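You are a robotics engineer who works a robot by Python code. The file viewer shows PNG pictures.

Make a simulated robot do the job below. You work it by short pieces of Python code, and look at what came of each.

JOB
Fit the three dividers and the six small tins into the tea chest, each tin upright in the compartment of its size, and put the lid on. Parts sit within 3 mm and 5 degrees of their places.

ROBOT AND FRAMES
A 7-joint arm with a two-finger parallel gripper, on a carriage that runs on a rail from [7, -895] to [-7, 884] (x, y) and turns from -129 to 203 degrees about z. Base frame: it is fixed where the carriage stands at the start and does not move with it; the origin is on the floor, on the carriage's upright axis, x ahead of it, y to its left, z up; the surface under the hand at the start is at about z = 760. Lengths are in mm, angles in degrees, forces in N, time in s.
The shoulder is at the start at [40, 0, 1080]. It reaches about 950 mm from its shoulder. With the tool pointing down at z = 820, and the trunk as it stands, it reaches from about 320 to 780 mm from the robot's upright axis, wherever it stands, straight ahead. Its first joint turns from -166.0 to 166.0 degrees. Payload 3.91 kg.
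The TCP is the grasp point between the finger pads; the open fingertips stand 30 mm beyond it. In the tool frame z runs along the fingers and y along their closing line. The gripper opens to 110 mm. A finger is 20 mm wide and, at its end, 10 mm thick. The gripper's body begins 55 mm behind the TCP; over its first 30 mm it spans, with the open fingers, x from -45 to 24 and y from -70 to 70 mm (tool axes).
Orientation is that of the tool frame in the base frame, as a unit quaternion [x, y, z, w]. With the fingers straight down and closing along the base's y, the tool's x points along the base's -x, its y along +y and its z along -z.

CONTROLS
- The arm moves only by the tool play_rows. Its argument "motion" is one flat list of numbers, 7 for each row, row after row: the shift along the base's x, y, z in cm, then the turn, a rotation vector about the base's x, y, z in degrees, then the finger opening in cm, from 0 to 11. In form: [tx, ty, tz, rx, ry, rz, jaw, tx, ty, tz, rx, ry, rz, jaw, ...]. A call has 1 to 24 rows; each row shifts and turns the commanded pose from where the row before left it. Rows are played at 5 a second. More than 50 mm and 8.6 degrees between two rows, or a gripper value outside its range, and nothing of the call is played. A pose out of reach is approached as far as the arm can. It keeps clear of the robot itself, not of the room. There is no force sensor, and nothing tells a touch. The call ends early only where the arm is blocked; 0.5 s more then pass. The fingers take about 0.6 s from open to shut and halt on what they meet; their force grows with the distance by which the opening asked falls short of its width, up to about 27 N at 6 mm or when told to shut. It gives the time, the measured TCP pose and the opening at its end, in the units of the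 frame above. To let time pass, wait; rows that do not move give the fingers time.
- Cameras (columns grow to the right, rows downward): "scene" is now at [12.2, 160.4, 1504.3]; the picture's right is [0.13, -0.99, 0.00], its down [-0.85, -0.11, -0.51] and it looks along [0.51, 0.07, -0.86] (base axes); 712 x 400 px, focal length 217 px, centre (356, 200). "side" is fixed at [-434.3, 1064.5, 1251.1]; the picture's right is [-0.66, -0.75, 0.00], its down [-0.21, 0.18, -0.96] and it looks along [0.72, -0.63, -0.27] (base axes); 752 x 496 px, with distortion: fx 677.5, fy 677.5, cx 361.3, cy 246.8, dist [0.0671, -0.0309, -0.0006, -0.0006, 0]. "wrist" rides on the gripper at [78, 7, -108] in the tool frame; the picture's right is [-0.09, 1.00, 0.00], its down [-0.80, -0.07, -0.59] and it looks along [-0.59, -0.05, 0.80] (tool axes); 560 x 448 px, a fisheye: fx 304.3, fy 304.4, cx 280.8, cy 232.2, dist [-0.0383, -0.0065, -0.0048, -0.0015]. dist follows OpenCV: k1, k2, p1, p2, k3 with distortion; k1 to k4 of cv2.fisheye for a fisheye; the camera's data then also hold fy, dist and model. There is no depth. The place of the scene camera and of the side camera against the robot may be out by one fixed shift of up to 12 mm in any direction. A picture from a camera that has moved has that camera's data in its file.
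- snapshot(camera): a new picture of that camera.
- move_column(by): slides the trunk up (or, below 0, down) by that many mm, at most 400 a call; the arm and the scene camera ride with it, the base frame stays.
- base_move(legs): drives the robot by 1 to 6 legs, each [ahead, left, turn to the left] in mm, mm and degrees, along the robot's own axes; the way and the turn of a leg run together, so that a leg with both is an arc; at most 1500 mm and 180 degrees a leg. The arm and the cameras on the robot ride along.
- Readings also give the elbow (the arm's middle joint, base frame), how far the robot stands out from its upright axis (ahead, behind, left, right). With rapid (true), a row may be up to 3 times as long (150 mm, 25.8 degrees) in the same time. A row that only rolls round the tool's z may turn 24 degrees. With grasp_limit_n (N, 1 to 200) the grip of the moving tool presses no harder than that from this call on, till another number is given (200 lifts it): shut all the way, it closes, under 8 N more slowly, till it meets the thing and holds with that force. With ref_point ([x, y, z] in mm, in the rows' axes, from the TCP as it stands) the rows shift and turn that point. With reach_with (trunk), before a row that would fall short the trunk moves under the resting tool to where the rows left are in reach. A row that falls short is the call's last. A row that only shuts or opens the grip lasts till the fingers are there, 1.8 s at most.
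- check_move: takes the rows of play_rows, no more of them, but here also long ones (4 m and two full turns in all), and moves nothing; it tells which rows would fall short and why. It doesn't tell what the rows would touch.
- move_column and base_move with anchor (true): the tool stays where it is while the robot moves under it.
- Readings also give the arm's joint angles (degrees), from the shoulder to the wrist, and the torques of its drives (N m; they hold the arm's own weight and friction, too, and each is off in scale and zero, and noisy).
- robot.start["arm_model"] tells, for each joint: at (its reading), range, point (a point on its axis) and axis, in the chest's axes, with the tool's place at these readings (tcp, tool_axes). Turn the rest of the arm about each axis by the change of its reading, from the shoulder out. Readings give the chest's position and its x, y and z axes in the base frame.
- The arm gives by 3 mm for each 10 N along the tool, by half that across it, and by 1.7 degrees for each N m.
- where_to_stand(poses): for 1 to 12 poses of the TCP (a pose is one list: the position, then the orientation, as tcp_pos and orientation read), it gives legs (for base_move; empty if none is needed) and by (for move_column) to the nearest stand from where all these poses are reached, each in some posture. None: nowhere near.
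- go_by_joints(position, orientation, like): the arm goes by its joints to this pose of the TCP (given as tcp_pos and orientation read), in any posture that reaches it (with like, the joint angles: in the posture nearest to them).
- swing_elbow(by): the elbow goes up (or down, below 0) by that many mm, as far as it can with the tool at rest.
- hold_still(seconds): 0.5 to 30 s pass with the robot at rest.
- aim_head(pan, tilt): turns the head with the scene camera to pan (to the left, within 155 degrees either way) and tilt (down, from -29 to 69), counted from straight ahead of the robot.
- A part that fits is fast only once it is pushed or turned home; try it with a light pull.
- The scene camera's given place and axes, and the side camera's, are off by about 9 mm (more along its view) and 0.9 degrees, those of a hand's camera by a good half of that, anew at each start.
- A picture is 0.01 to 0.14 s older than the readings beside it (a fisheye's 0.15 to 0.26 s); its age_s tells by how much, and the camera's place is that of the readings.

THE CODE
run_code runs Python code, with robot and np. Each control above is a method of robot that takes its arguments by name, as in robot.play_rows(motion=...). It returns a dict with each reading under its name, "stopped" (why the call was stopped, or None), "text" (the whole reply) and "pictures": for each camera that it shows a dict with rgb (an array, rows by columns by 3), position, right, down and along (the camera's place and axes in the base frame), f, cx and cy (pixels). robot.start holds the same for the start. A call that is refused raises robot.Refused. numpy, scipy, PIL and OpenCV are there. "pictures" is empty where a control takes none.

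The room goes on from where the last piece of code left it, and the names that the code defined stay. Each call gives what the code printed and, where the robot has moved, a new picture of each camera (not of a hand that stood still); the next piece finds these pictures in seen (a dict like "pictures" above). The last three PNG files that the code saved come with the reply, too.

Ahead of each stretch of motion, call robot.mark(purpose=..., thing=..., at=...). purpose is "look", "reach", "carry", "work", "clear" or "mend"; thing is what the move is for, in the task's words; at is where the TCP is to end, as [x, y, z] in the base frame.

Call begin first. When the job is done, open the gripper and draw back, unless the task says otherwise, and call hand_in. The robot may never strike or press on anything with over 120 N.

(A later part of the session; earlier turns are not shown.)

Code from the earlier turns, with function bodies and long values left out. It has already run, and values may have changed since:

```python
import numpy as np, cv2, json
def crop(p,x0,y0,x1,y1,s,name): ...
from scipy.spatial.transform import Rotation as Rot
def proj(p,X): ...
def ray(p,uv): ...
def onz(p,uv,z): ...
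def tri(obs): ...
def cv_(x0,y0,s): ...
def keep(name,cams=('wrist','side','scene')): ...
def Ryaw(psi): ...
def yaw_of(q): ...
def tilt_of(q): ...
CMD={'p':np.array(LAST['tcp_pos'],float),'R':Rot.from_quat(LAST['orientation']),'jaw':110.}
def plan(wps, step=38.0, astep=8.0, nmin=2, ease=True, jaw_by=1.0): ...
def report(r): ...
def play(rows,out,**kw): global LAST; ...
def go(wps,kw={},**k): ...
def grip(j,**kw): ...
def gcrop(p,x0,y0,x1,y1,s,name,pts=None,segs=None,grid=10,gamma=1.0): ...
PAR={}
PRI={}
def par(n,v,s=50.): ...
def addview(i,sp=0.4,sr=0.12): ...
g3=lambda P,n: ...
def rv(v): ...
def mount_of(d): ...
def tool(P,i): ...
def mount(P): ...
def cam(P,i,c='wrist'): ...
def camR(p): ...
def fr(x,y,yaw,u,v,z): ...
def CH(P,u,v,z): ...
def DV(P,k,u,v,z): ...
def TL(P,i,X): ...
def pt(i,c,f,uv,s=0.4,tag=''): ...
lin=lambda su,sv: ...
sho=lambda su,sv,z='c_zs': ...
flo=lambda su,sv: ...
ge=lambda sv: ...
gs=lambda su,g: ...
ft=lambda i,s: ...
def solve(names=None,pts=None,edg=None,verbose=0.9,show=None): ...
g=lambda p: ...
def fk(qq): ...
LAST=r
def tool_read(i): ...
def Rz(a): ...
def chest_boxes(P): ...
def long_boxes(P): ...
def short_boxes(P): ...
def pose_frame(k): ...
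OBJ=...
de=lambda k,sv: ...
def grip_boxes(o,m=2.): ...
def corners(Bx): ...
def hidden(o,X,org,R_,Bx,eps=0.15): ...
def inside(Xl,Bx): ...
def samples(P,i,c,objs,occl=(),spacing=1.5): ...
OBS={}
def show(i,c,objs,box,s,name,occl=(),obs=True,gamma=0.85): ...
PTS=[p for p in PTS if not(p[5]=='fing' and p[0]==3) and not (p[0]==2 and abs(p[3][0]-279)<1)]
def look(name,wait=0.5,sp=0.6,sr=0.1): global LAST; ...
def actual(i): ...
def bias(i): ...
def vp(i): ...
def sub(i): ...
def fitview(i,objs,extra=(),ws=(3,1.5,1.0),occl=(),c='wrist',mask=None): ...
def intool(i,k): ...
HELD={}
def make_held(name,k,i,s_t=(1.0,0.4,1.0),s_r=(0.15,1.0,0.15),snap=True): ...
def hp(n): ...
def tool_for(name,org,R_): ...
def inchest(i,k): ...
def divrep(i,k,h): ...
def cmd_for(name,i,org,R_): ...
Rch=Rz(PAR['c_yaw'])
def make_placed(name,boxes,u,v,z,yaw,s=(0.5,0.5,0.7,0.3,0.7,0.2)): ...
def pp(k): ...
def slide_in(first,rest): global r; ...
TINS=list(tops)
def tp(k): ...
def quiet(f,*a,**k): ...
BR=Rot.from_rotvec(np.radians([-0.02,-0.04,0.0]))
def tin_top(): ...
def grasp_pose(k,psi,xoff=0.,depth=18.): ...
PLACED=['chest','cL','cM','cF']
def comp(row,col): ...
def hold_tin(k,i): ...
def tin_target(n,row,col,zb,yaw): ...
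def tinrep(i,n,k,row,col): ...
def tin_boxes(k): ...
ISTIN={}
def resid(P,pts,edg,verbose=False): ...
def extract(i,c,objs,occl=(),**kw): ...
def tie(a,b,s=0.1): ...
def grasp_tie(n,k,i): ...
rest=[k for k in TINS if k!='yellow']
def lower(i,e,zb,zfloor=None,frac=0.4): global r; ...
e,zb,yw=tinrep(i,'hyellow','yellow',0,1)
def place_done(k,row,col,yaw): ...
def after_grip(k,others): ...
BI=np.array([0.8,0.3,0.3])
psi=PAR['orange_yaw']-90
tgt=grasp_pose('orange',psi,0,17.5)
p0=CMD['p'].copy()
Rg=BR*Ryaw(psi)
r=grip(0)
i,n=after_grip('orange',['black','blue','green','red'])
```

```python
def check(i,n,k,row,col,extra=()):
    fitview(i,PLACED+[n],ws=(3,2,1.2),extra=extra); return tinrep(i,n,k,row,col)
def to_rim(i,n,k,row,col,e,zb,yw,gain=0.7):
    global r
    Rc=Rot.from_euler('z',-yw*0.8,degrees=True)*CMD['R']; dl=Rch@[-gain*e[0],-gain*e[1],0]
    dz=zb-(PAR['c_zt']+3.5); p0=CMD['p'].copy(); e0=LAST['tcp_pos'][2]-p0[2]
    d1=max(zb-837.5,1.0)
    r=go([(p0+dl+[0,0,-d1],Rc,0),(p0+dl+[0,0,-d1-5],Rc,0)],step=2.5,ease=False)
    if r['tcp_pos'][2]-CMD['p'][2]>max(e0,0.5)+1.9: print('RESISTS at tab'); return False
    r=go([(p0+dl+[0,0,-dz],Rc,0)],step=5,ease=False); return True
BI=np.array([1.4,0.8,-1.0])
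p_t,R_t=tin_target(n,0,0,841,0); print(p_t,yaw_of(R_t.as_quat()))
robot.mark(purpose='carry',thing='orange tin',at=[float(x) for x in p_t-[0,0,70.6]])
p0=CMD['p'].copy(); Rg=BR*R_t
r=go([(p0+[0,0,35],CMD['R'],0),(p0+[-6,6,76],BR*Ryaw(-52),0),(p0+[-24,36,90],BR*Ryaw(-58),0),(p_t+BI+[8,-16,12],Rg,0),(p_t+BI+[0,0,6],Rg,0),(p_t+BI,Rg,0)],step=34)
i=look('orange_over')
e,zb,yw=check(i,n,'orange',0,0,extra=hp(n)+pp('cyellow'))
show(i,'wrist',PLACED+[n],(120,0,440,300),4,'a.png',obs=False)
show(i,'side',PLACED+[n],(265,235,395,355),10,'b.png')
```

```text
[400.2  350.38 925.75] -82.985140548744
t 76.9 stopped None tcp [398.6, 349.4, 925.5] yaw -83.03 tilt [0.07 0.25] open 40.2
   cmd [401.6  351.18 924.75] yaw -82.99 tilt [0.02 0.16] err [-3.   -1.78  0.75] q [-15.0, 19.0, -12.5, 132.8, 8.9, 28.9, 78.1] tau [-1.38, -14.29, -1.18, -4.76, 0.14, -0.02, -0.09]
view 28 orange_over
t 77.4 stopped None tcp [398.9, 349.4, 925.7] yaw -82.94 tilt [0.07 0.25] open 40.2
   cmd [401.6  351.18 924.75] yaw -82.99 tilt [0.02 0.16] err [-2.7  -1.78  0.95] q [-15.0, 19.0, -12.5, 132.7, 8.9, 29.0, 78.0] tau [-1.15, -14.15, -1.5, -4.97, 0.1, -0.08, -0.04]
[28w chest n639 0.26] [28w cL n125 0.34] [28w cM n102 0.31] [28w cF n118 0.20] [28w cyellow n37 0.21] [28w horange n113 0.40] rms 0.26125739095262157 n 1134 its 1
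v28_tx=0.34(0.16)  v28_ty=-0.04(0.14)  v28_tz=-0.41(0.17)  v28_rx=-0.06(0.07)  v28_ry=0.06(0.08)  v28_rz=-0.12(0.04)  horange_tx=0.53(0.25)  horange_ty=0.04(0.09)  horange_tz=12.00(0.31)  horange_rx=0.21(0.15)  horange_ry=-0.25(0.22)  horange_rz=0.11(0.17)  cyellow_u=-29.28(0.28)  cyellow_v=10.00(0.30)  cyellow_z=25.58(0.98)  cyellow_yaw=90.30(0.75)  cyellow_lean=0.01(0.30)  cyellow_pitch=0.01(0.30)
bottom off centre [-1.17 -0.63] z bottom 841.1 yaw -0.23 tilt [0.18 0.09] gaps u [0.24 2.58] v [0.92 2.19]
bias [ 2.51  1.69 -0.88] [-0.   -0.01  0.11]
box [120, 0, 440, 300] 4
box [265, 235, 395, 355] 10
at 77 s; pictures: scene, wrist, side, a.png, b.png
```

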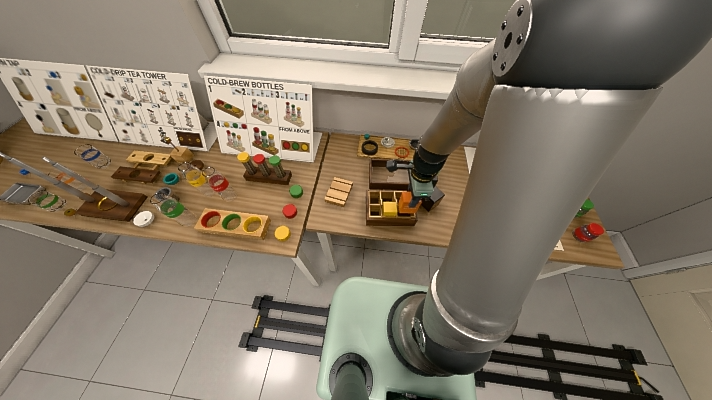

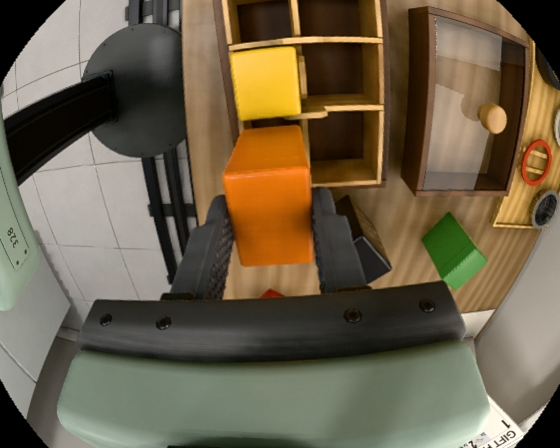

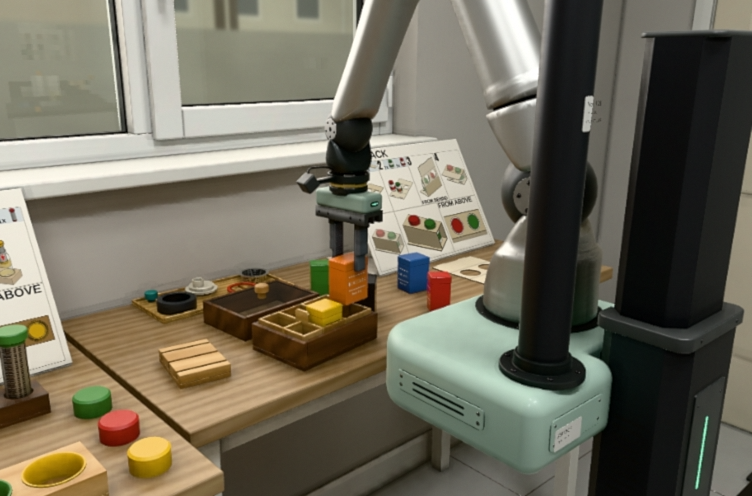

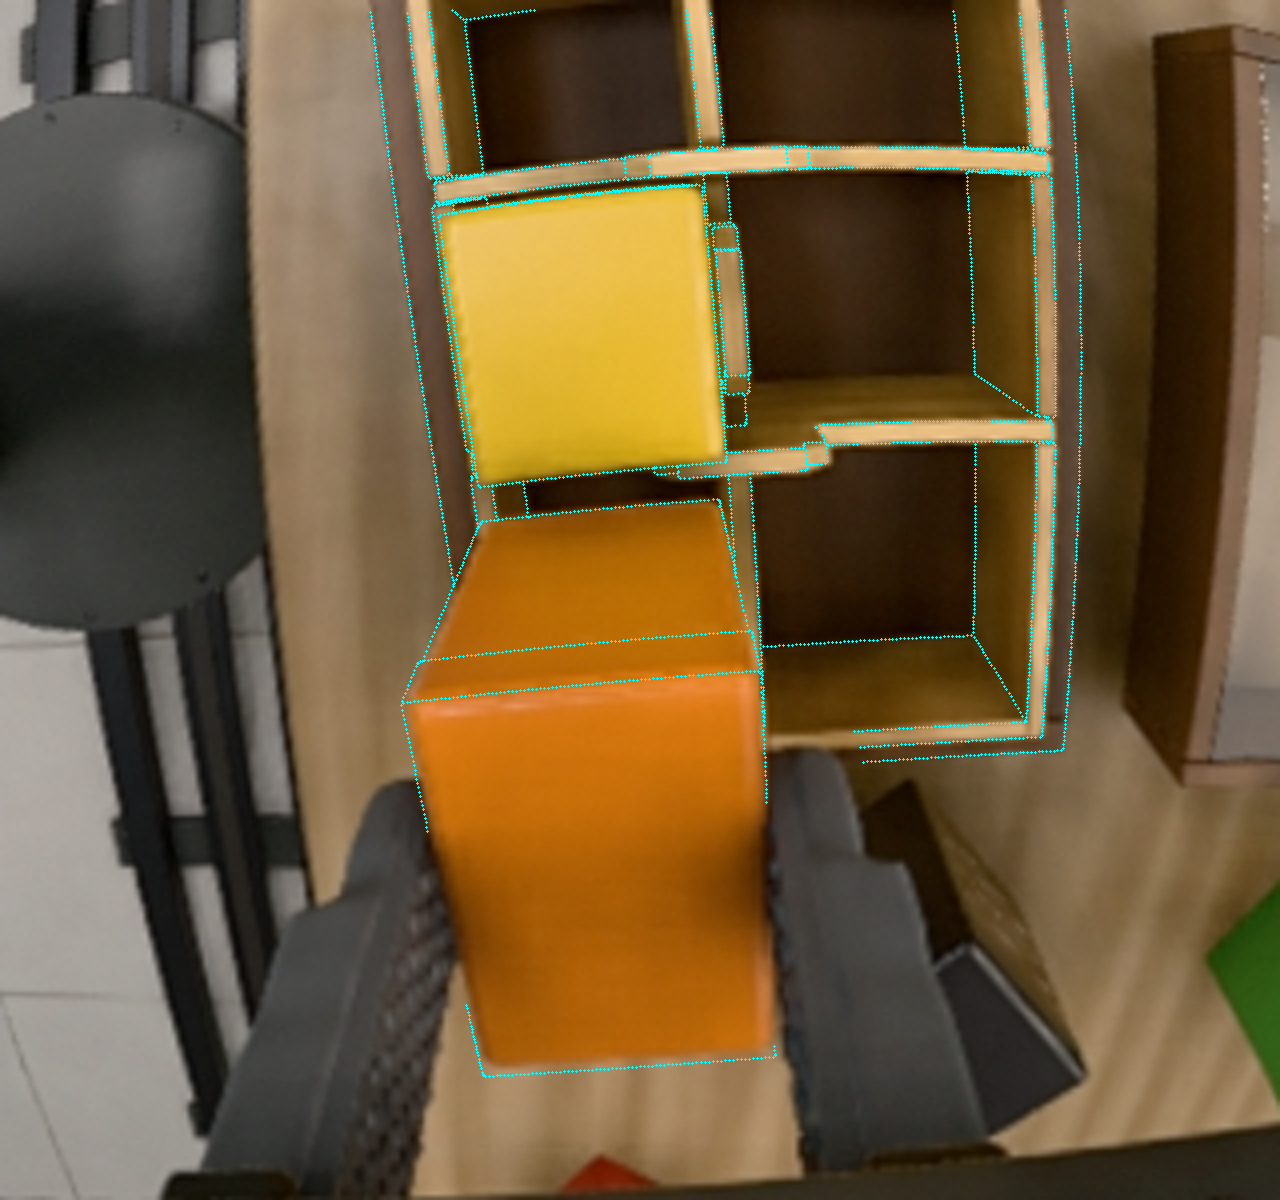

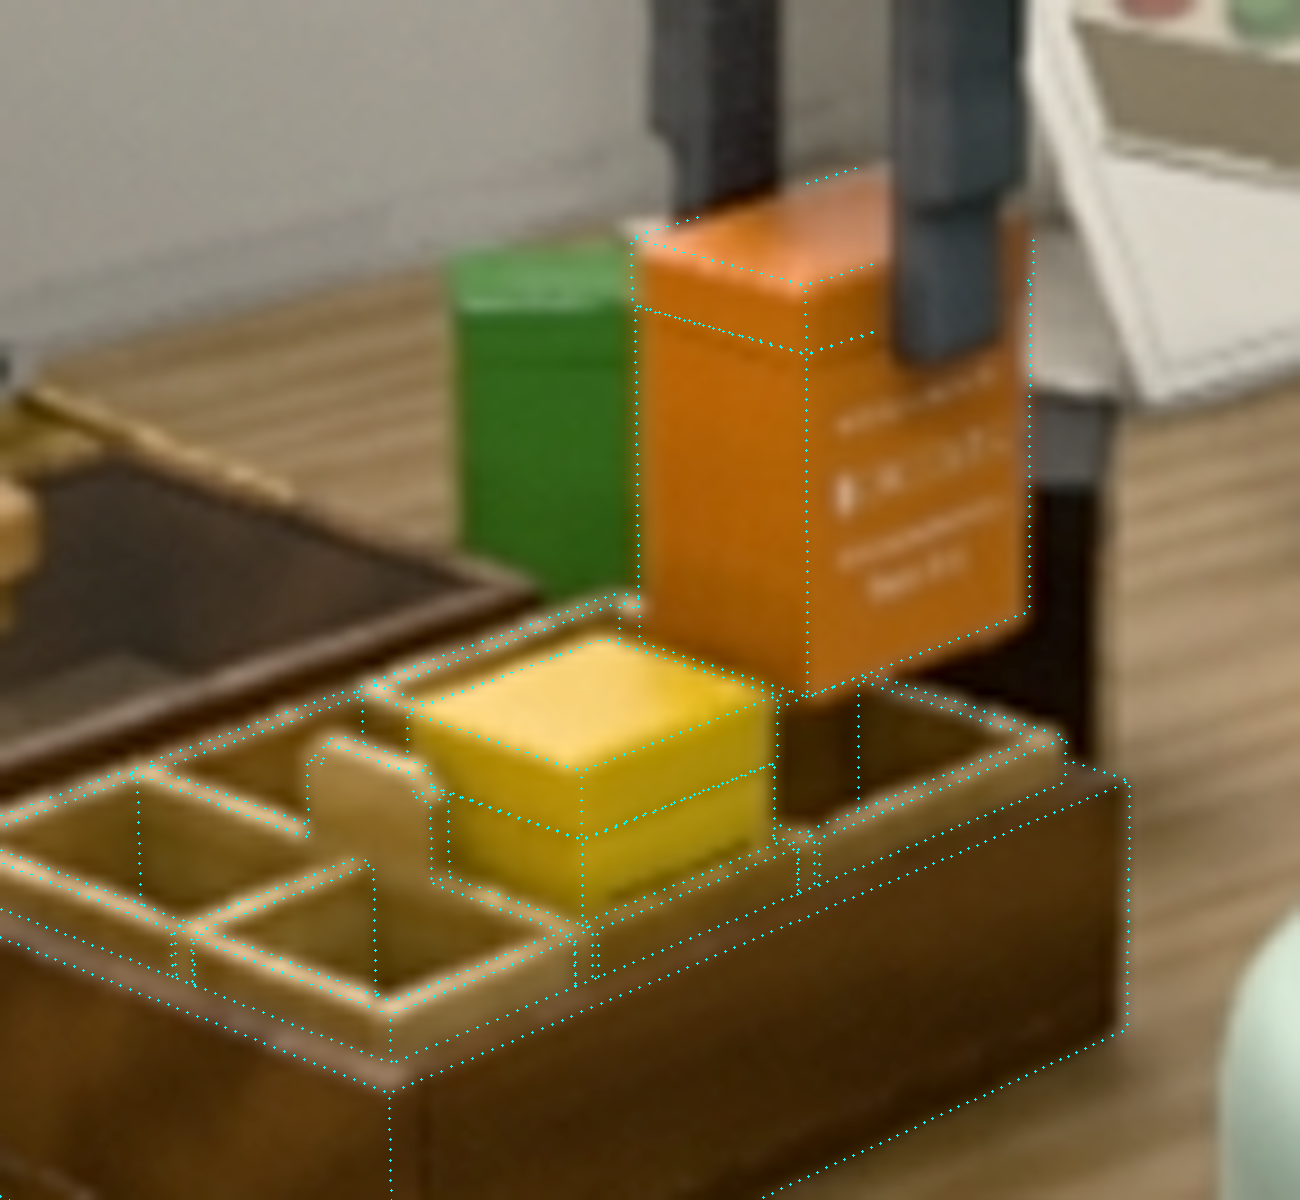

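```python
par('zT',761,3); PAR['t_H']+=1.1; PRI['t_rb']=(0.5,0.4); PAR['t_rb']=0.5
for k in TINS: OBJ[k]=(lambda P,i,k=k:(np.array([P[k+'_x'],P[k+'_y'],P['zT']+P['t_H']]),Rz(P[k+'_yaw'])),OBJ[k][1])
OBJ['gorange']=(lambda P,i,g='gorange':(np.array([P[g+'_x'],P[g+'_y'],P['zT']+P['t_H']]),Rz(P[g+'_yaw'])),tin_boxes('orange'))
def tin_top(): return PAR['zT']+PAR['t_H']
grasp_tie('horange','gorange',27)
PTS.append((None,None,lambda P:P['c_zt']+P['cyellow_z']-P['t_H']-P['c_zf'],None,0.3,'floor')); PRI['cyellow_z']=(26,5)
tn=sum([tp(k) for k in TINS],[])+['t_H','zT','t_rv','t_rt','t_rb','t_c','gorange_x','gorange_y','gorange_yaw']+hp('hyellow')+hp('horange')+pp('cyellow')+sum([vp(j) for j in(0,1,22,23,24,25,27,28)],[])
for w in (2.0,1.3):
    for i,c in [(0,'wrist'),(1,'wrist'),(12,'wrist'),(16,'wrist'),(18,'wrist'),(22,'wrist'),(0,'side')]:
        extract(i,c,TINS,occl=['chest'],w=w)
    for j in(23,24,25):
        extract(j,'wrist',rest+PLACED[:4]+['hyellow'],w=w); extract(j,'side',PLACED[:4]+['hyellow'],w=w)
    extract(27,'wrist',['gorange','black','green','red'],w=w)
    extract(28,'wrist',PLACED+['horange','green'],w=w); extract(28,'side',PLACED+['horange'],w=w)
    so={k:v for k,v in OBS.items() if (k[2] in ISTIN or k[0] in(0,1,22,23,24,25,27,28)) and k[0]!=26}
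    solve(tn,[p for p in PTS if p[1] is None],so,show=TINS+['t_','h','zT','cy'],verbose=0)
e,zb,yw=tinrep(28,'horange','orange',0,0); i=28
tinrep(26,'hyellow','yellow',0,1)
show(i,'side',PLACED+[n],(295,240,385,335),13,'b.png')
```

```text
rms 0.3307645492503875 n 12289 its 2
red_x=398.57(0.09)  red_y=117.99(0.17)  red_yaw=55.01(0.25)  red_a=20.18(0.08)  red_b=17.48(0.06)  blue_x=517.04(0.14)  blue_y=68.94(0.22)  blue_yaw=82.86(0.39)  blue_a=25.88(0.08)  blue_b=23.31(0.09)  orange_x=507.37(0.13)  orange_y=151.29(0.17)  orange_yaw=39.71(0.20)  orange_a=20.29(0.05)  orange_b=28.54(0.08)  black_x=477.03(0.09)  black_y=248.51(0.09)  black_yaw=43.90(0.12)  black_a=26.04(0.05)  black_b=28.53(0.08)  green_x=608.14(0.21)  green_y=241.46(0.15)  green_yaw=57.05(0.41)  green_a=25.97(0.08)  green_b=17.48(0.10)  yellow_x=370.05(0.06)  yellow_y=213.13(0.11)  yellow_yaw=103.73(0.19)  yellow_a=23.38(0.06)  yellow_b=20.31(0.06)  t_H=74.36(0.26)  zT=760.25(0.20)  t_rv=2.11(0.19)  t_rt=2.80(0.42)  t_rb=1.18(0.31)  t_c=0.40(0.03)  hyellow_tx=-7.32(0.17)  hyellow_ty=-0.26(0.06)  hyellow_tz=8.77(0.25)  hyellow_rx=0.01(0.11)  hyellow_ry=0.41(0.15)  hyellow_rz=0.43(0.14)  horange_tx=0.34(0.20)  horange_ty=0.03(0.08)  horange_tz=12.08(0.31)  horange_rx=0.19(0.14)  horange_ry=-0.15(0.16)  horange_rz=0.13(0.16)  cyellow_u=-29.42(0.25)  cyellow_v=10.41(0.18)  cyellow_z=27.43(0.30)  cyellow_yaw=90.46(0.62)  cyellow_lean=0.02(0.28)  cyellow_pitch=-0.01(0.29)
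rms 0.2918038053489663 n 12094 its 2
red_x=398.59(0.09)  red_y=117.97(0.17)  red_yaw=55.07(0.25)  red_a=20.16(0.08)  red_b=17.52(0.07)  blue_x=517.09(0.14)  blue_y=68.93(0.22)  blue_yaw=83.06(0.39)  blue_a=25.92(0.08)  blue_b=23.41(0.10)  orange_x=507.44(0.13)  orange_y=151.28(0.17)  orange_yaw=39.80(0.20)  orange_a=20.33(0.05)  orange_b=28.59(0.10)  black_x=477.09(0.09)  black_y=248.51(0.10)  black_yaw=43.96(0.13)  black_a=26.06(0.05)  black_b=28.59(0.09)  green_x=608.24(0.22)  green_y=241.40(0.16)  green_yaw=57.00(0.43)  green_a=26.01(0.09)  green_b=17.57(0.10)  yellow_x=370.03(0.06)  yellow_y=213.04(0.11)  yellow_yaw=103.75(0.19)  yellow_a=23.51(0.07)  yellow_b=20.36(0.06)  t_H=74.30(0.28)  zT=760.25(0.22)  t_rv=2.17(0.21)  t_rt=2.66(0.45)  t_rb=1.23(0.33)  t_c=0.41(0.04)  hyellow_tx=-7.44(0.20)  hyellow_ty=-0.34(0.06)  hyellow_tz=8.80(0.28)  hyellow_rx=0.00(0.11)  hyellow_ry=0.48(0.18)  hyellow_rz=0.34(0.16)  horange_tx=0.35(0.21)  horange_ty=-0.00(0.08)  horange_tz=12.19(0.34)  horange_rx=0.18(0.14)  horange_ry=-0.19(0.17)  horange_rz=0.10(0.16)  cyellow_u=-29.66(0.13)  cyellow_v=10.50(0.19)  cyellow_z=27.33(0.34)  cyellow_yaw=90.55(0.35)  cyellow_lean=0.04(0.29)  cyellow_pitch=0.02(0.30)
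bottom off centre [-1.15 -0.75] z bottom 839.1 yaw -0.19 tilt [0.16 0.02] gaps u [0.14 2.44] v [0.66 2.17]
bias [ 2.46  1.72 -0.84] [-0.01 -0.02  0.09]
bottom off centre [-0.99 -0.45] z bottom 770.6 yaw 0.09 tilt [ 0.61 -0.2 ] gaps u [0.33 2.3 ] v [0.43 1.33]
bias [ 2.75  1.65 -3.25] [-0.21 -0.19 -0.08]
box [295, 240, 385, 335] 13
at 77 s; pictures: b.png
```

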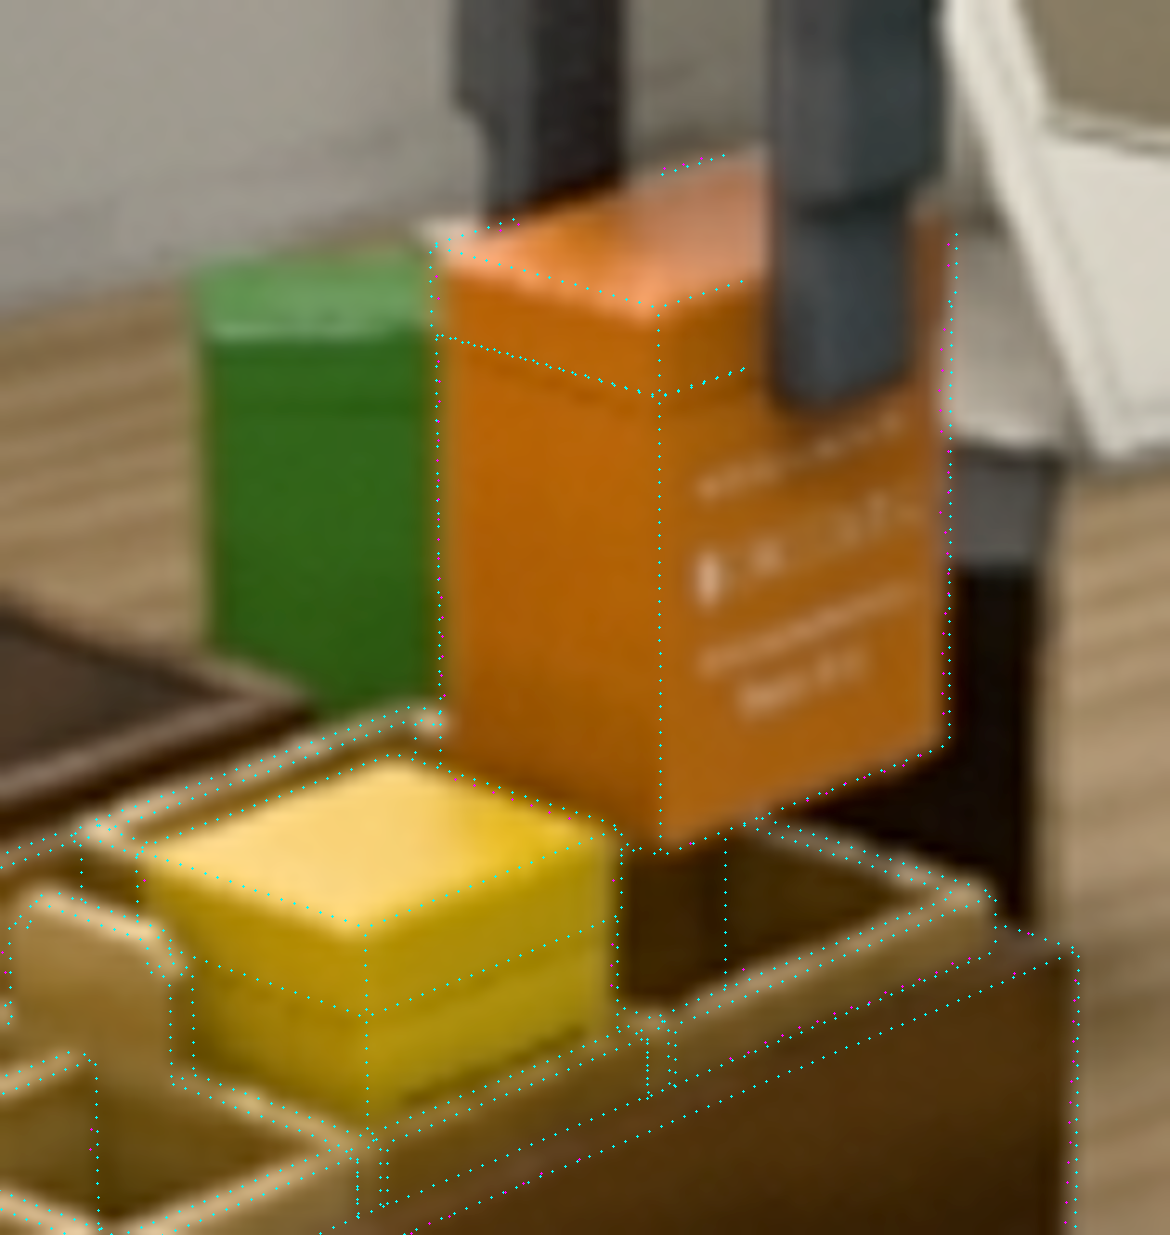

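```python
def finish(i,n,k,row,col,e,zb,yw,gain=0.5,lim=0.85,zfloor=None):
    ok=to_rim(i,n,k,row,col,e,zb,yw,gain)
    i=look(k+'_rim'); e,zb,yw=check(i,n,k,row,col)
    if ok and np.abs(e).max()<lim and abs(yw)<0.7:
        ok=lower(i,e,zb,zfloor)
        i=look(k+'_down'); e,zb,yw=check(i,n,k,row,col)
    else: ok=False
    show(i,'wrist',PLACED+[n],(80,0,480,300),3,'a.png',obs=False)
    show(i,'side',PLACED+[n],(255,250,385,360),10,'b.png')
    print('lowered',ok); return i,e,zb,yw,ok
i,e,zb,yw,ok=finish(i,n,'orange',0,0,e,zb,yw)
```

```text
t 78.3 stopped None tcp [401.2, 350.2, 917.7] yaw -83.03 tilt [0.07 0.25] open 40.2
   cmd [402.13 351.62 918.15] yaw -82.83 tilt [0.02 0.16] err [-0.93 -1.42 -0.45] q [-14.7, 20.3, -12.1, 132.7, 9.6, 27.8, 77.6] tau [-1.71, -14.48, -1.29, -5.25, 0.03, -0.18, -0.1]
t 79.2 stopped None tcp [400.8, 351.2, 907.7] yaw -82.94 tilt [0.07 0.25] open 40.2
   cmd [402.13 351.62 906.62] yaw -82.83 tilt [0.02 0.16] err [-1.33 -0.42  1.08] q [-14.1, 21.8, -11.5, 132.7, 10.3, 26.2, 76.8] tau [-1.28, -14.74, -1.83, -4.99, 0.08, -0.09, -0.04]
view 29 orange_rim
t 79.7 stopped None tcp [400.8, 351.2, 908.0] yaw -82.94 tilt [0.07 0.25] open 40.2
   cmd [402.13 351.62 906.62] yaw -82.83 tilt [0.02 0.16] err [-1.33 -0.42  1.38] q [-14.1, 21.8, -11.5, 132.7, 10.3, 26.2, 76.9] tau [-1.43, -15.1, -2.07, -5.04, 0.05, -0.19, 0.02]
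[29w chest n660 0.26] [29w cL n103 0.36] [29w cM n112 0.28] [29w cF n128 0.23] [29w cyellow n74 0.26] [29w horange n78 0.90] rms 0.3457795673627237 n 1155 its 0
v29_tx=-0.04(0.13)  v29_ty=-0.76(0.11)  v29_tz=-0.28(0.15)  v29_rx=-0.05(0.07)  v29_ry=0.05(0.07)  v29_rz=-0.10(0.04)
bottom off centre [ 0.64 -0.47] z bottom 821.5 yaw -0.19 tilt [0.17 0.08] gaps u [1.93 0.65] v [0.94 1.88]
bias [ 1.24  1.57 -1.34] [ 0.05 -0.02  0.25]
t 80.6 stopped None tcp [399.8, 351.0, 900.2] yaw -82.94 tilt [0.07 0.25] open 40.2
   cmd [401.85 351.78 898.63] yaw -82.83 tilt [0.02 0.16] err [-2.05 -0.78  1.57] q [-13.7, 22.7, -11.1, 133.1, 10.8, 24.9, 76.4] tau [-0.58, -14.26, -1.41, -4.02, 0.24, -0.17, -0.12]
t 82.1 stopped None tcp [400.2, 351.6, 858.7] yaw -82.94 tilt [-0.01  0.16] open 40.2
   cmd [401.85 351.78 856.06] yaw -82.83 tilt [0.02 0.16] err [-1.65 -0.18  2.64] q [-11.3, 29.5, -8.2, 132.9, 13.6, 18.4, 74.0] tau [-1.11, -16.07, -0.93, -3.06, 0.14, -0.02, -0.09]
view 30 orange_down
t 82.6 stopped None tcp [400.0, 351.6, 858.8] yaw -82.94 tilt [0.07 0.25] open 40.2
   cmd [401.85 351.78 856.06] yaw -82.83 tilt [0.02 0.16] err [-1.85 -0.18  2.74] q [-11.3, 29.4, -8.1, 133.0, 13.6, 18.2, 73.9] tau [-0.99, -14.82, -1.39, -2.85, 0.0, -0.05, -0.09]
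[30w chest n756 0.27] [30w cL n130 0.25] [30w cM n134 0.26] [30w cF n174 0.21] [30w cyellow n77 0.39] [30w horange n45 0.24] rms 0.24047663404192815 n 1316 its 0
v30_tx=0.11(0.06)  v30_ty=0.20(0.05)  v30_tz=-1.32(0.11)  v30_rx=-0.07(0.05)  v30_ry=-0.13(0.06)  v30_rz=-0.12(0.03)
bottom off centre [0.24 0.89] z bottom 771.0 yaw -0.18 tilt [0.02 0.07] gaps u [1.54 1.05] v [2.31 0.52]
bias [ 1.74  0.47 -1.45] [0.02 0.12 0.23]
box [80, 0, 480, 300] 3
box [255, 250, 385, 360] 10
lowered True
at 83 s; pictures: scene, wrist, side, a.png, b.png
```

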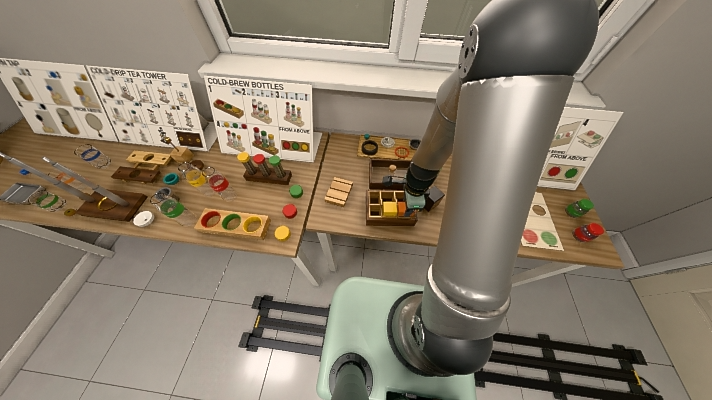

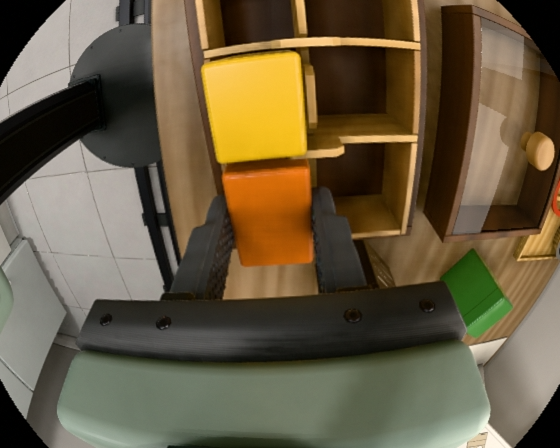

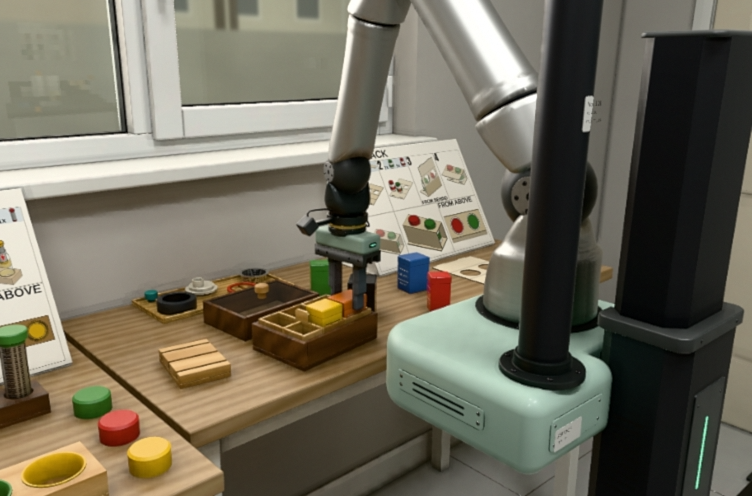

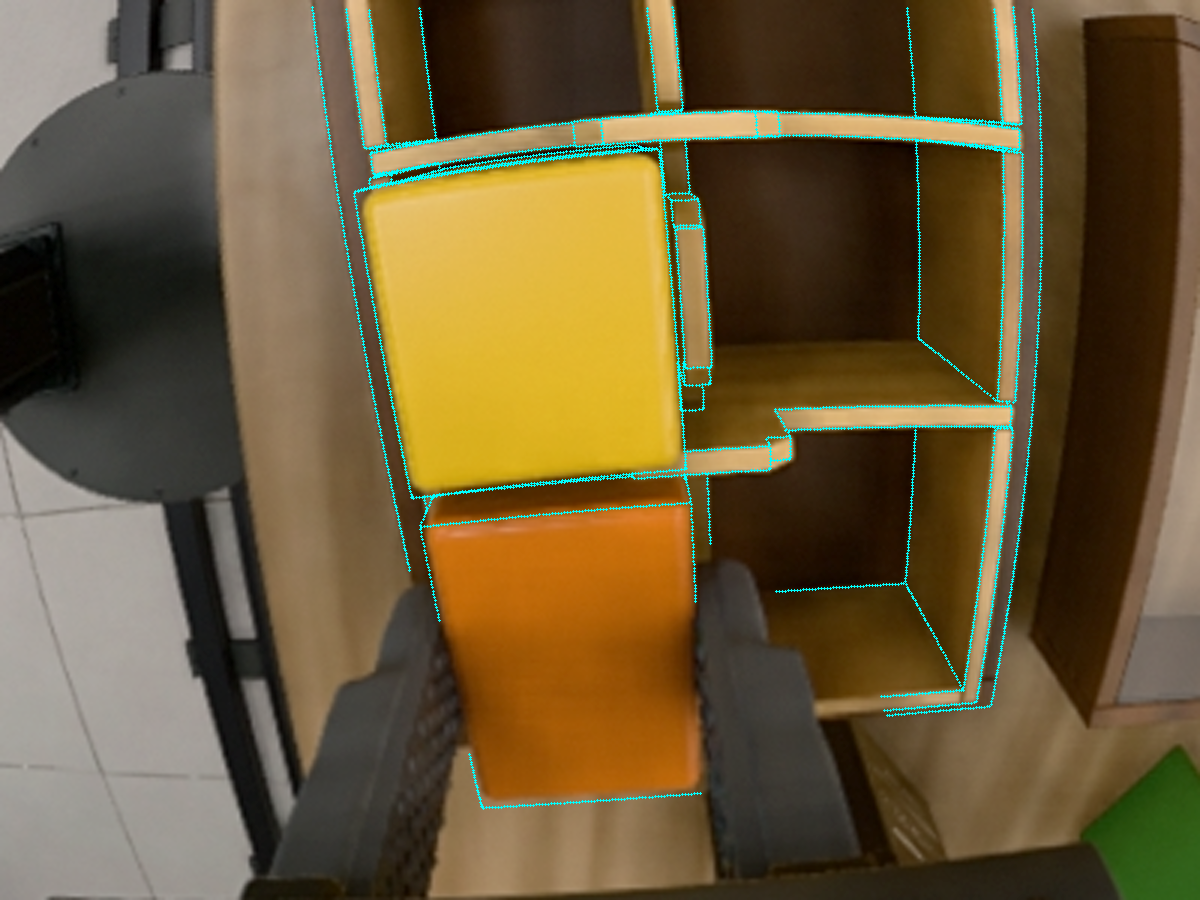

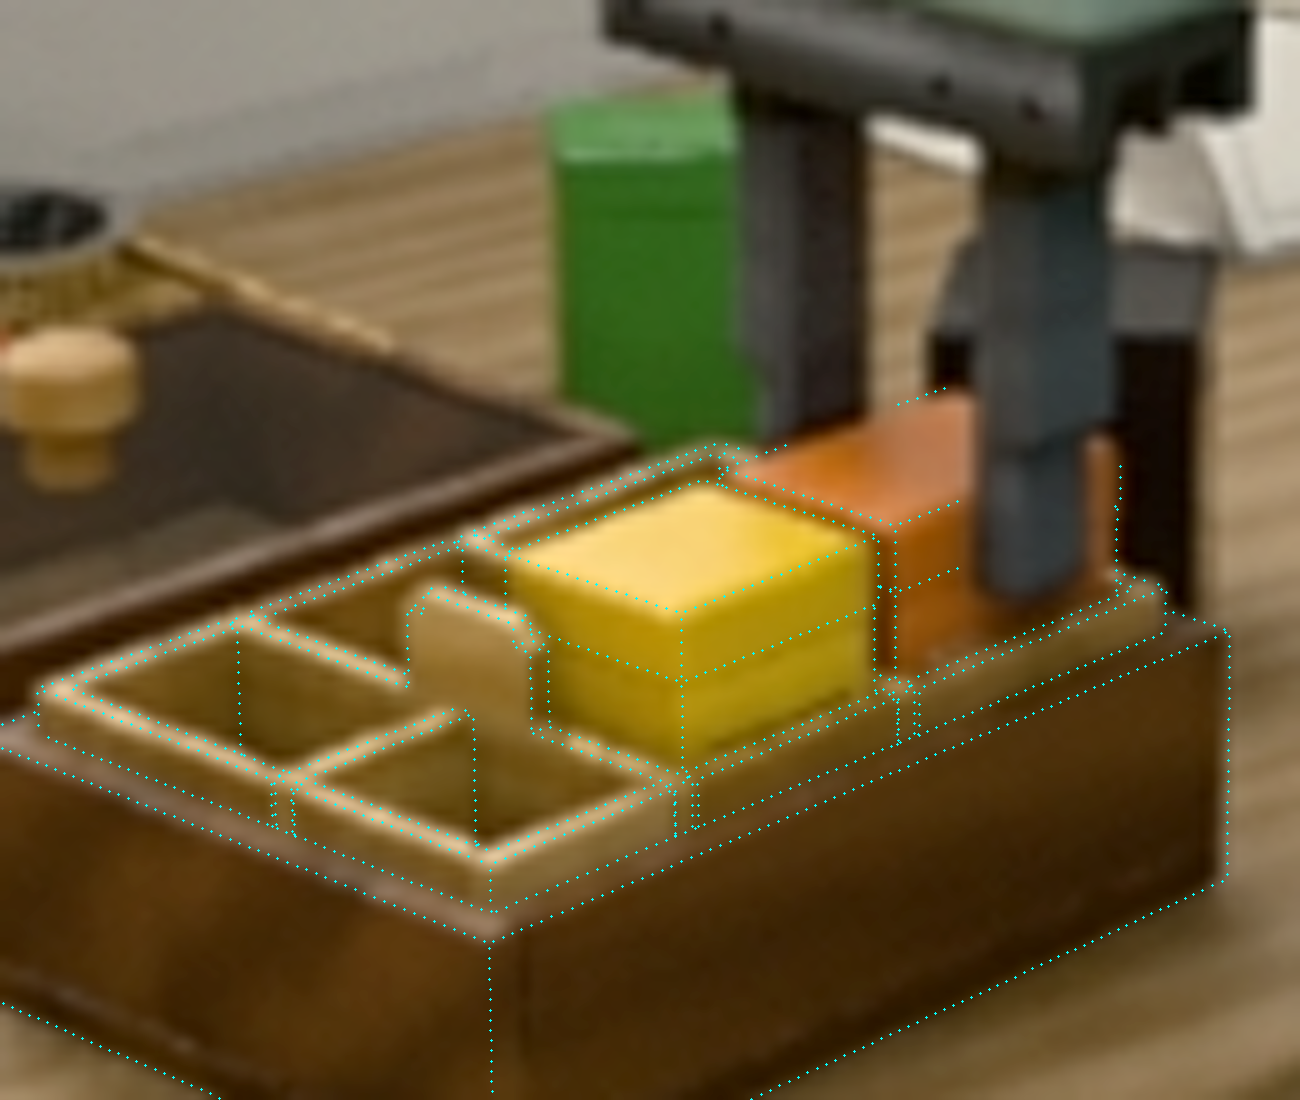

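```python
def after_grip(k,others):
    i=look('grip_'+k,wait=0)
    g='g'+k
    for a,s in(('_x',2),('_y',2),('_yaw',2)): par(g+a,PAR[k+a],s)
    OBJ[g]=(lambda P,i,g=g:(np.array([P[g+'_x'],P[g+'_y'],P['zT']+P['t_H']]),Rz(P[g+'_yaw'])),tin_boxes(k)); ISTIN[g]=k
    p,Rt=tool(PAR,i); o,R_=intool(i,g); o[1]=-0.15; X=p+Rt@o; PAR[g+'_x'],PAR[g+'_y']=X[:2]
    fitview(i,[g]+others,occl=[x for x in PLACED if x not in others],extra=[g+'_x',g+'_y',g+'_yaw'],ws=(3.5,2,1.3))
    o,R_=intool(i,g); print('in tool',o); print(np.degrees(R_))
    n='h'+k; make_held(n,g,i,s_t=(1.0,0.3,0.7),s_r=(0.2,0.5,0.2)); PAR[n+'_ty']=-0.15; PRI[n+'_ty']=(-0.15,0.2); ISTIN[n]=k
    Rr=Rot.from_matrix(R_@HELD[n].T).as_rotvec(); PAR[n+'_ry']=np.degrees(Rr[1]); PRI[n+'_ry']=(PAR[n+'_ry'],0.3)
    PRI[n+'_tx']=(PAR[n+'_tx'],0.5); PRI[n+'_tz']=(PAR[n+'_tz'],0.4)
    show(i,'wrist',[g]+others,(60,40,500,300),3,'a.png',obs=False)
    return i,n
robot.mark(purpose='clear',thing='orange tin',at=[float(x) for x in CMD['p']+[0,0,35]])
r=grip(52)
place_done('orange',0,0,0)
BI=np.array([1.0,0.5,0.5])
psi=PAR['red_yaw']-90; tgt=grasp_pose('red',psi,0,18); print(tgt,psi)
robot.mark(purpose='reach',thing='red tin',at=[float(x) for x in tgt])
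p0=CMD['p'].copy(); Rg=BR*Ryaw(psi)
r=go([(p0+[0,0,27],CMD['R'],52),(p0+[0,-18,38],BR*Ryaw(-80),54),(tgt+BI+[0,16,40],Rg,58),(tgt+BI+[0,0,27],Rg,58),(tgt+BI,Rg,54)],step=36)
assert np.abs(np.array(r['tcp_pos'])-CMD['p']).max()<4
r=grip(0)
i,n=after_grip('red',['black','blue'])
```

```text
t 83.2 stopped None tcp [400.3, 351.7, 856.5] yaw -82.94 tilt [0.14 0.33] open 52.1
   cmd [401.85 351.78 856.06] yaw -82.83 tilt [0.02 0.16] err [-1.55 -0.08  0.44] q [-11.2, 29.6, -8.0, 133.0, 13.7, 18.1, 73.9] tau [-1.21, -15.15, -1.69, -4.11, 0.09, -0.07, -0.03]
[398.59 117.97 846.55] -34.929229626255875
t 85.6 stopped None tcp [396.8, 115.8, 846.6] yaw -34.66 tilt [-0.08  0.14] open 54.4
   cmd [399.59 118.47 847.05] yaw -34.93 tilt [ 0.04 -0.02] err [-2.79 -2.67 -0.45] q [31.0, 34.7, 1.1, 123.4, -1.3, 22.0, 5.6] tau [-1.51, -18.01, -0.81, -3.81, 0.19, -0.16, -0.06]
t 86.6 stopped None tcp [397.3, 116.1, 846.9] yaw -34.66 tilt [-0.08  0.14] open 40.0
   cmd [399.59 118.47 847.05] yaw -34.93 tilt [ 0.04 -0.02] err [-2.29 -2.37 -0.15] q [30.9, 34.6, 1.0, 123.4, -1.3, 22.0, 5.7] tau [-1.38, -17.52, -1.39, -4.75, 0.1, -0.04, -0.06]
view 31 grip_red
t 86.6 stopped None tcp [397.3, 116.1, 846.9] yaw -34.66 tilt [-0.08  0.14] open 40.0
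   cmd [399.59 118.47 847.05] yaw -34.93 tilt [ 0.04 -0.02] err [-2.29 -2.37 -0.15] q [30.9, 34.6, 1.0, 123.4, -1.3, 22.0, 5.7] tau [-1.38, -17.52, -1.39, -4.75, 0.1, -0.04, -0.06]
[31w gred n95 0.42] [31w black n181 0.34] [31w blue n23 0.25] rms 0.31947754655736504 n 299 its 1
v31_tx=0.77(0.31)  v31_ty=0.93(0.18)  v31_tz=-0.73(0.26)  v31_rx=-0.05(0.07)  v31_ry=-0.04(0.09)  v31_rz=-0.07(0.08)  gred_x=398.06(0.29)  gred_y=116.82(0.25)  gred_yaw=55.92(0.56)
in tool [-0.16 -0.15 11.68]
[[  0.73  57.29  -0.06]
 [ 57.29  -0.73   0.04]
 [  0.04  -0.06 -57.3 ]]
box [60, 40, 500, 300] 3
at 87 s; pictures: scene, wrist, side, a.png
```

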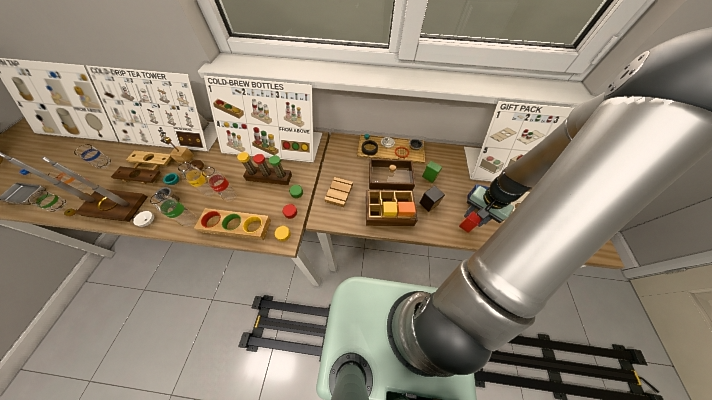

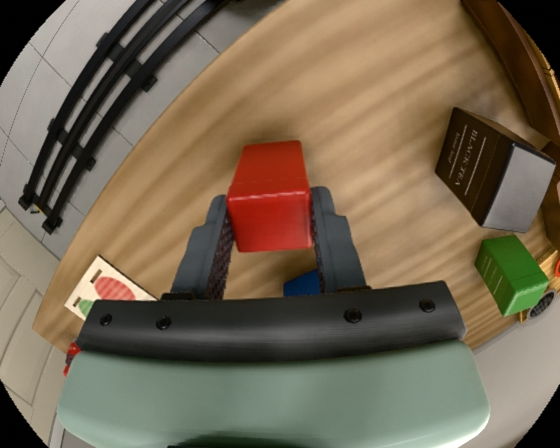

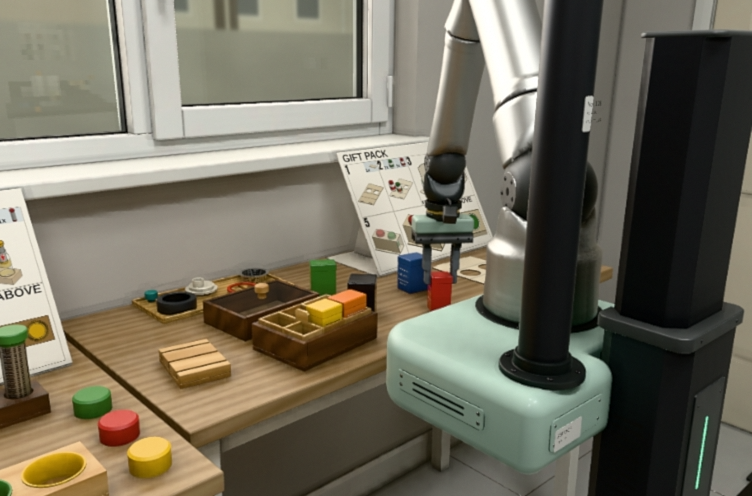

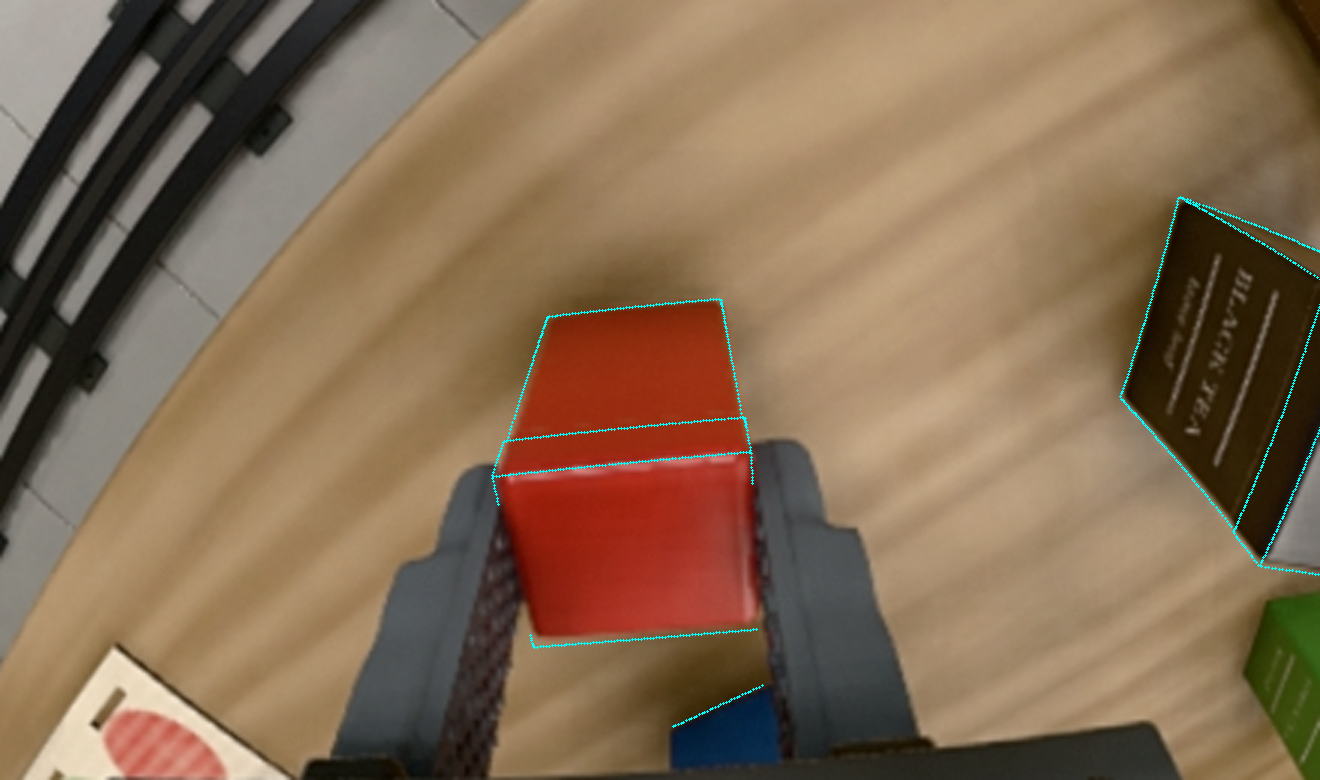

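```python
BI=np.array([1.8,1.0,-1.0])
p_t,R_t=tin_target(n,0,2,841,0); print(p_t,yaw_of(R_t.as_quat()))
robot.mark(purpose='carry',thing='red tin',at=[float(x) for x in p_t-[0,0,70.6]])
p0=CMD['p'].copy(); Rg=BR*R_t
r=go([(p0+[0,0,20],CMD['R'],0),(p0+[0,50,72],BR*Ryaw(-44),0),(np.array([397,255,945]),BR*Ryaw(-58),0),(p_t+BI+[2,-14,19],Rg,0),(p_t+BI+[0,1,13],Rg,0)],step=40)
r=go([(p_t+BI,Rg,0)],step=7,ease=False)
i=look('red_over')
e,zb,yw=check(i,n,'red',0,2,extra=hp(n))
show(i,'wrist',PLACED+[n],(120,40,440,300),4,'a.png',obs=False)
show(i,'side',PLACED+[n],(245,245,385,365),10,'b.png')
```

```text
[387.12 456.11 926.98] -82.985140548744
t 89.3 stopped None tcp [387.1, 457.1, 939.7] yaw -82.94 tilt [ 0.41 -0.06] open 40.0
   cmd [388.92 458.11 938.98] yaw -82.99 tilt [ 0.05 -0.08] err [-1.82 -1.01  0.72] q [-23.1, 17.5, -2.7, 130.5, 1.3, 31.7, 102.2] tau [-1.04, -14.35, -0.59, -5.72, 0.11, -0.17, -0.08]
t 90.0 stopped None tcp [388.8, 455.7, 927.1] yaw -82.87 tilt [ 0.41 -0.06] open 40.0
   cmd [388.92 457.11 925.98] yaw -82.99 tilt [ 0.05 -0.08] err [-0.12 -1.41  1.12] q [-22.9, 19.3, -2.6, 130.9, 1.5, 29.5, 101.8] tau [-0.9, -15.09, -0.81, -5.19, 0.15, -0.04, -0.06]
view 32 red_over
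t 90.5 stopped None tcp [388.8, 455.7, 927.5] yaw -82.87 tilt [0.32 0.02] open 40.0
   cmd [388.92 457.11 925.98] yaw -82.99 tilt [ 0.05 -0.08] err [-0.12 -1.41  1.52] q [-22.9, 19.3, -2.6, 130.9, 1.5, 29.5, 101.8] tau [-1.23, -14.51, -0.69, -5.61, 0.14, -0.12, -0.04]
[32w chest n632 0.33] [32w cL n74 0.37] [32w cM n2 0.38] [32w cF n69 0.30] [32w corange n16 0.40] [32w hred n85 0.46] rms 0.268913389432088 n 878 its 1
v32_tx=-0.93(0.18)  v32_ty=-0.32(0.17)  v32_tz=-0.30(0.21)  v32_rx=0.02(0.08)  v32_ry=0.03(0.08)  v32_rz=-0.20(0.05)  hred_tx=0.52(0.26)  hred_ty=-0.18(0.09)  hred_tz=11.30(0.33)  hred_rx=0.08(0.14)  hred_ry=0.13(0.22)  hred_rz=0.00(0.19)
bottom off centre [ 0.84 -0.19] z bottom 842.0 yaw -0.12 tilt [-0.25 -0.08] gaps u [2.36 0.68] v [1.35 1.73]
bias [ 1.21  1.91 -1.63] [-0.07  0.29  0.12]
box [120, 40, 440, 300] 4
box [245, 245, 385, 365] 10
at 90 s; pictures: scene, wrist, side, a.png, b.png
```

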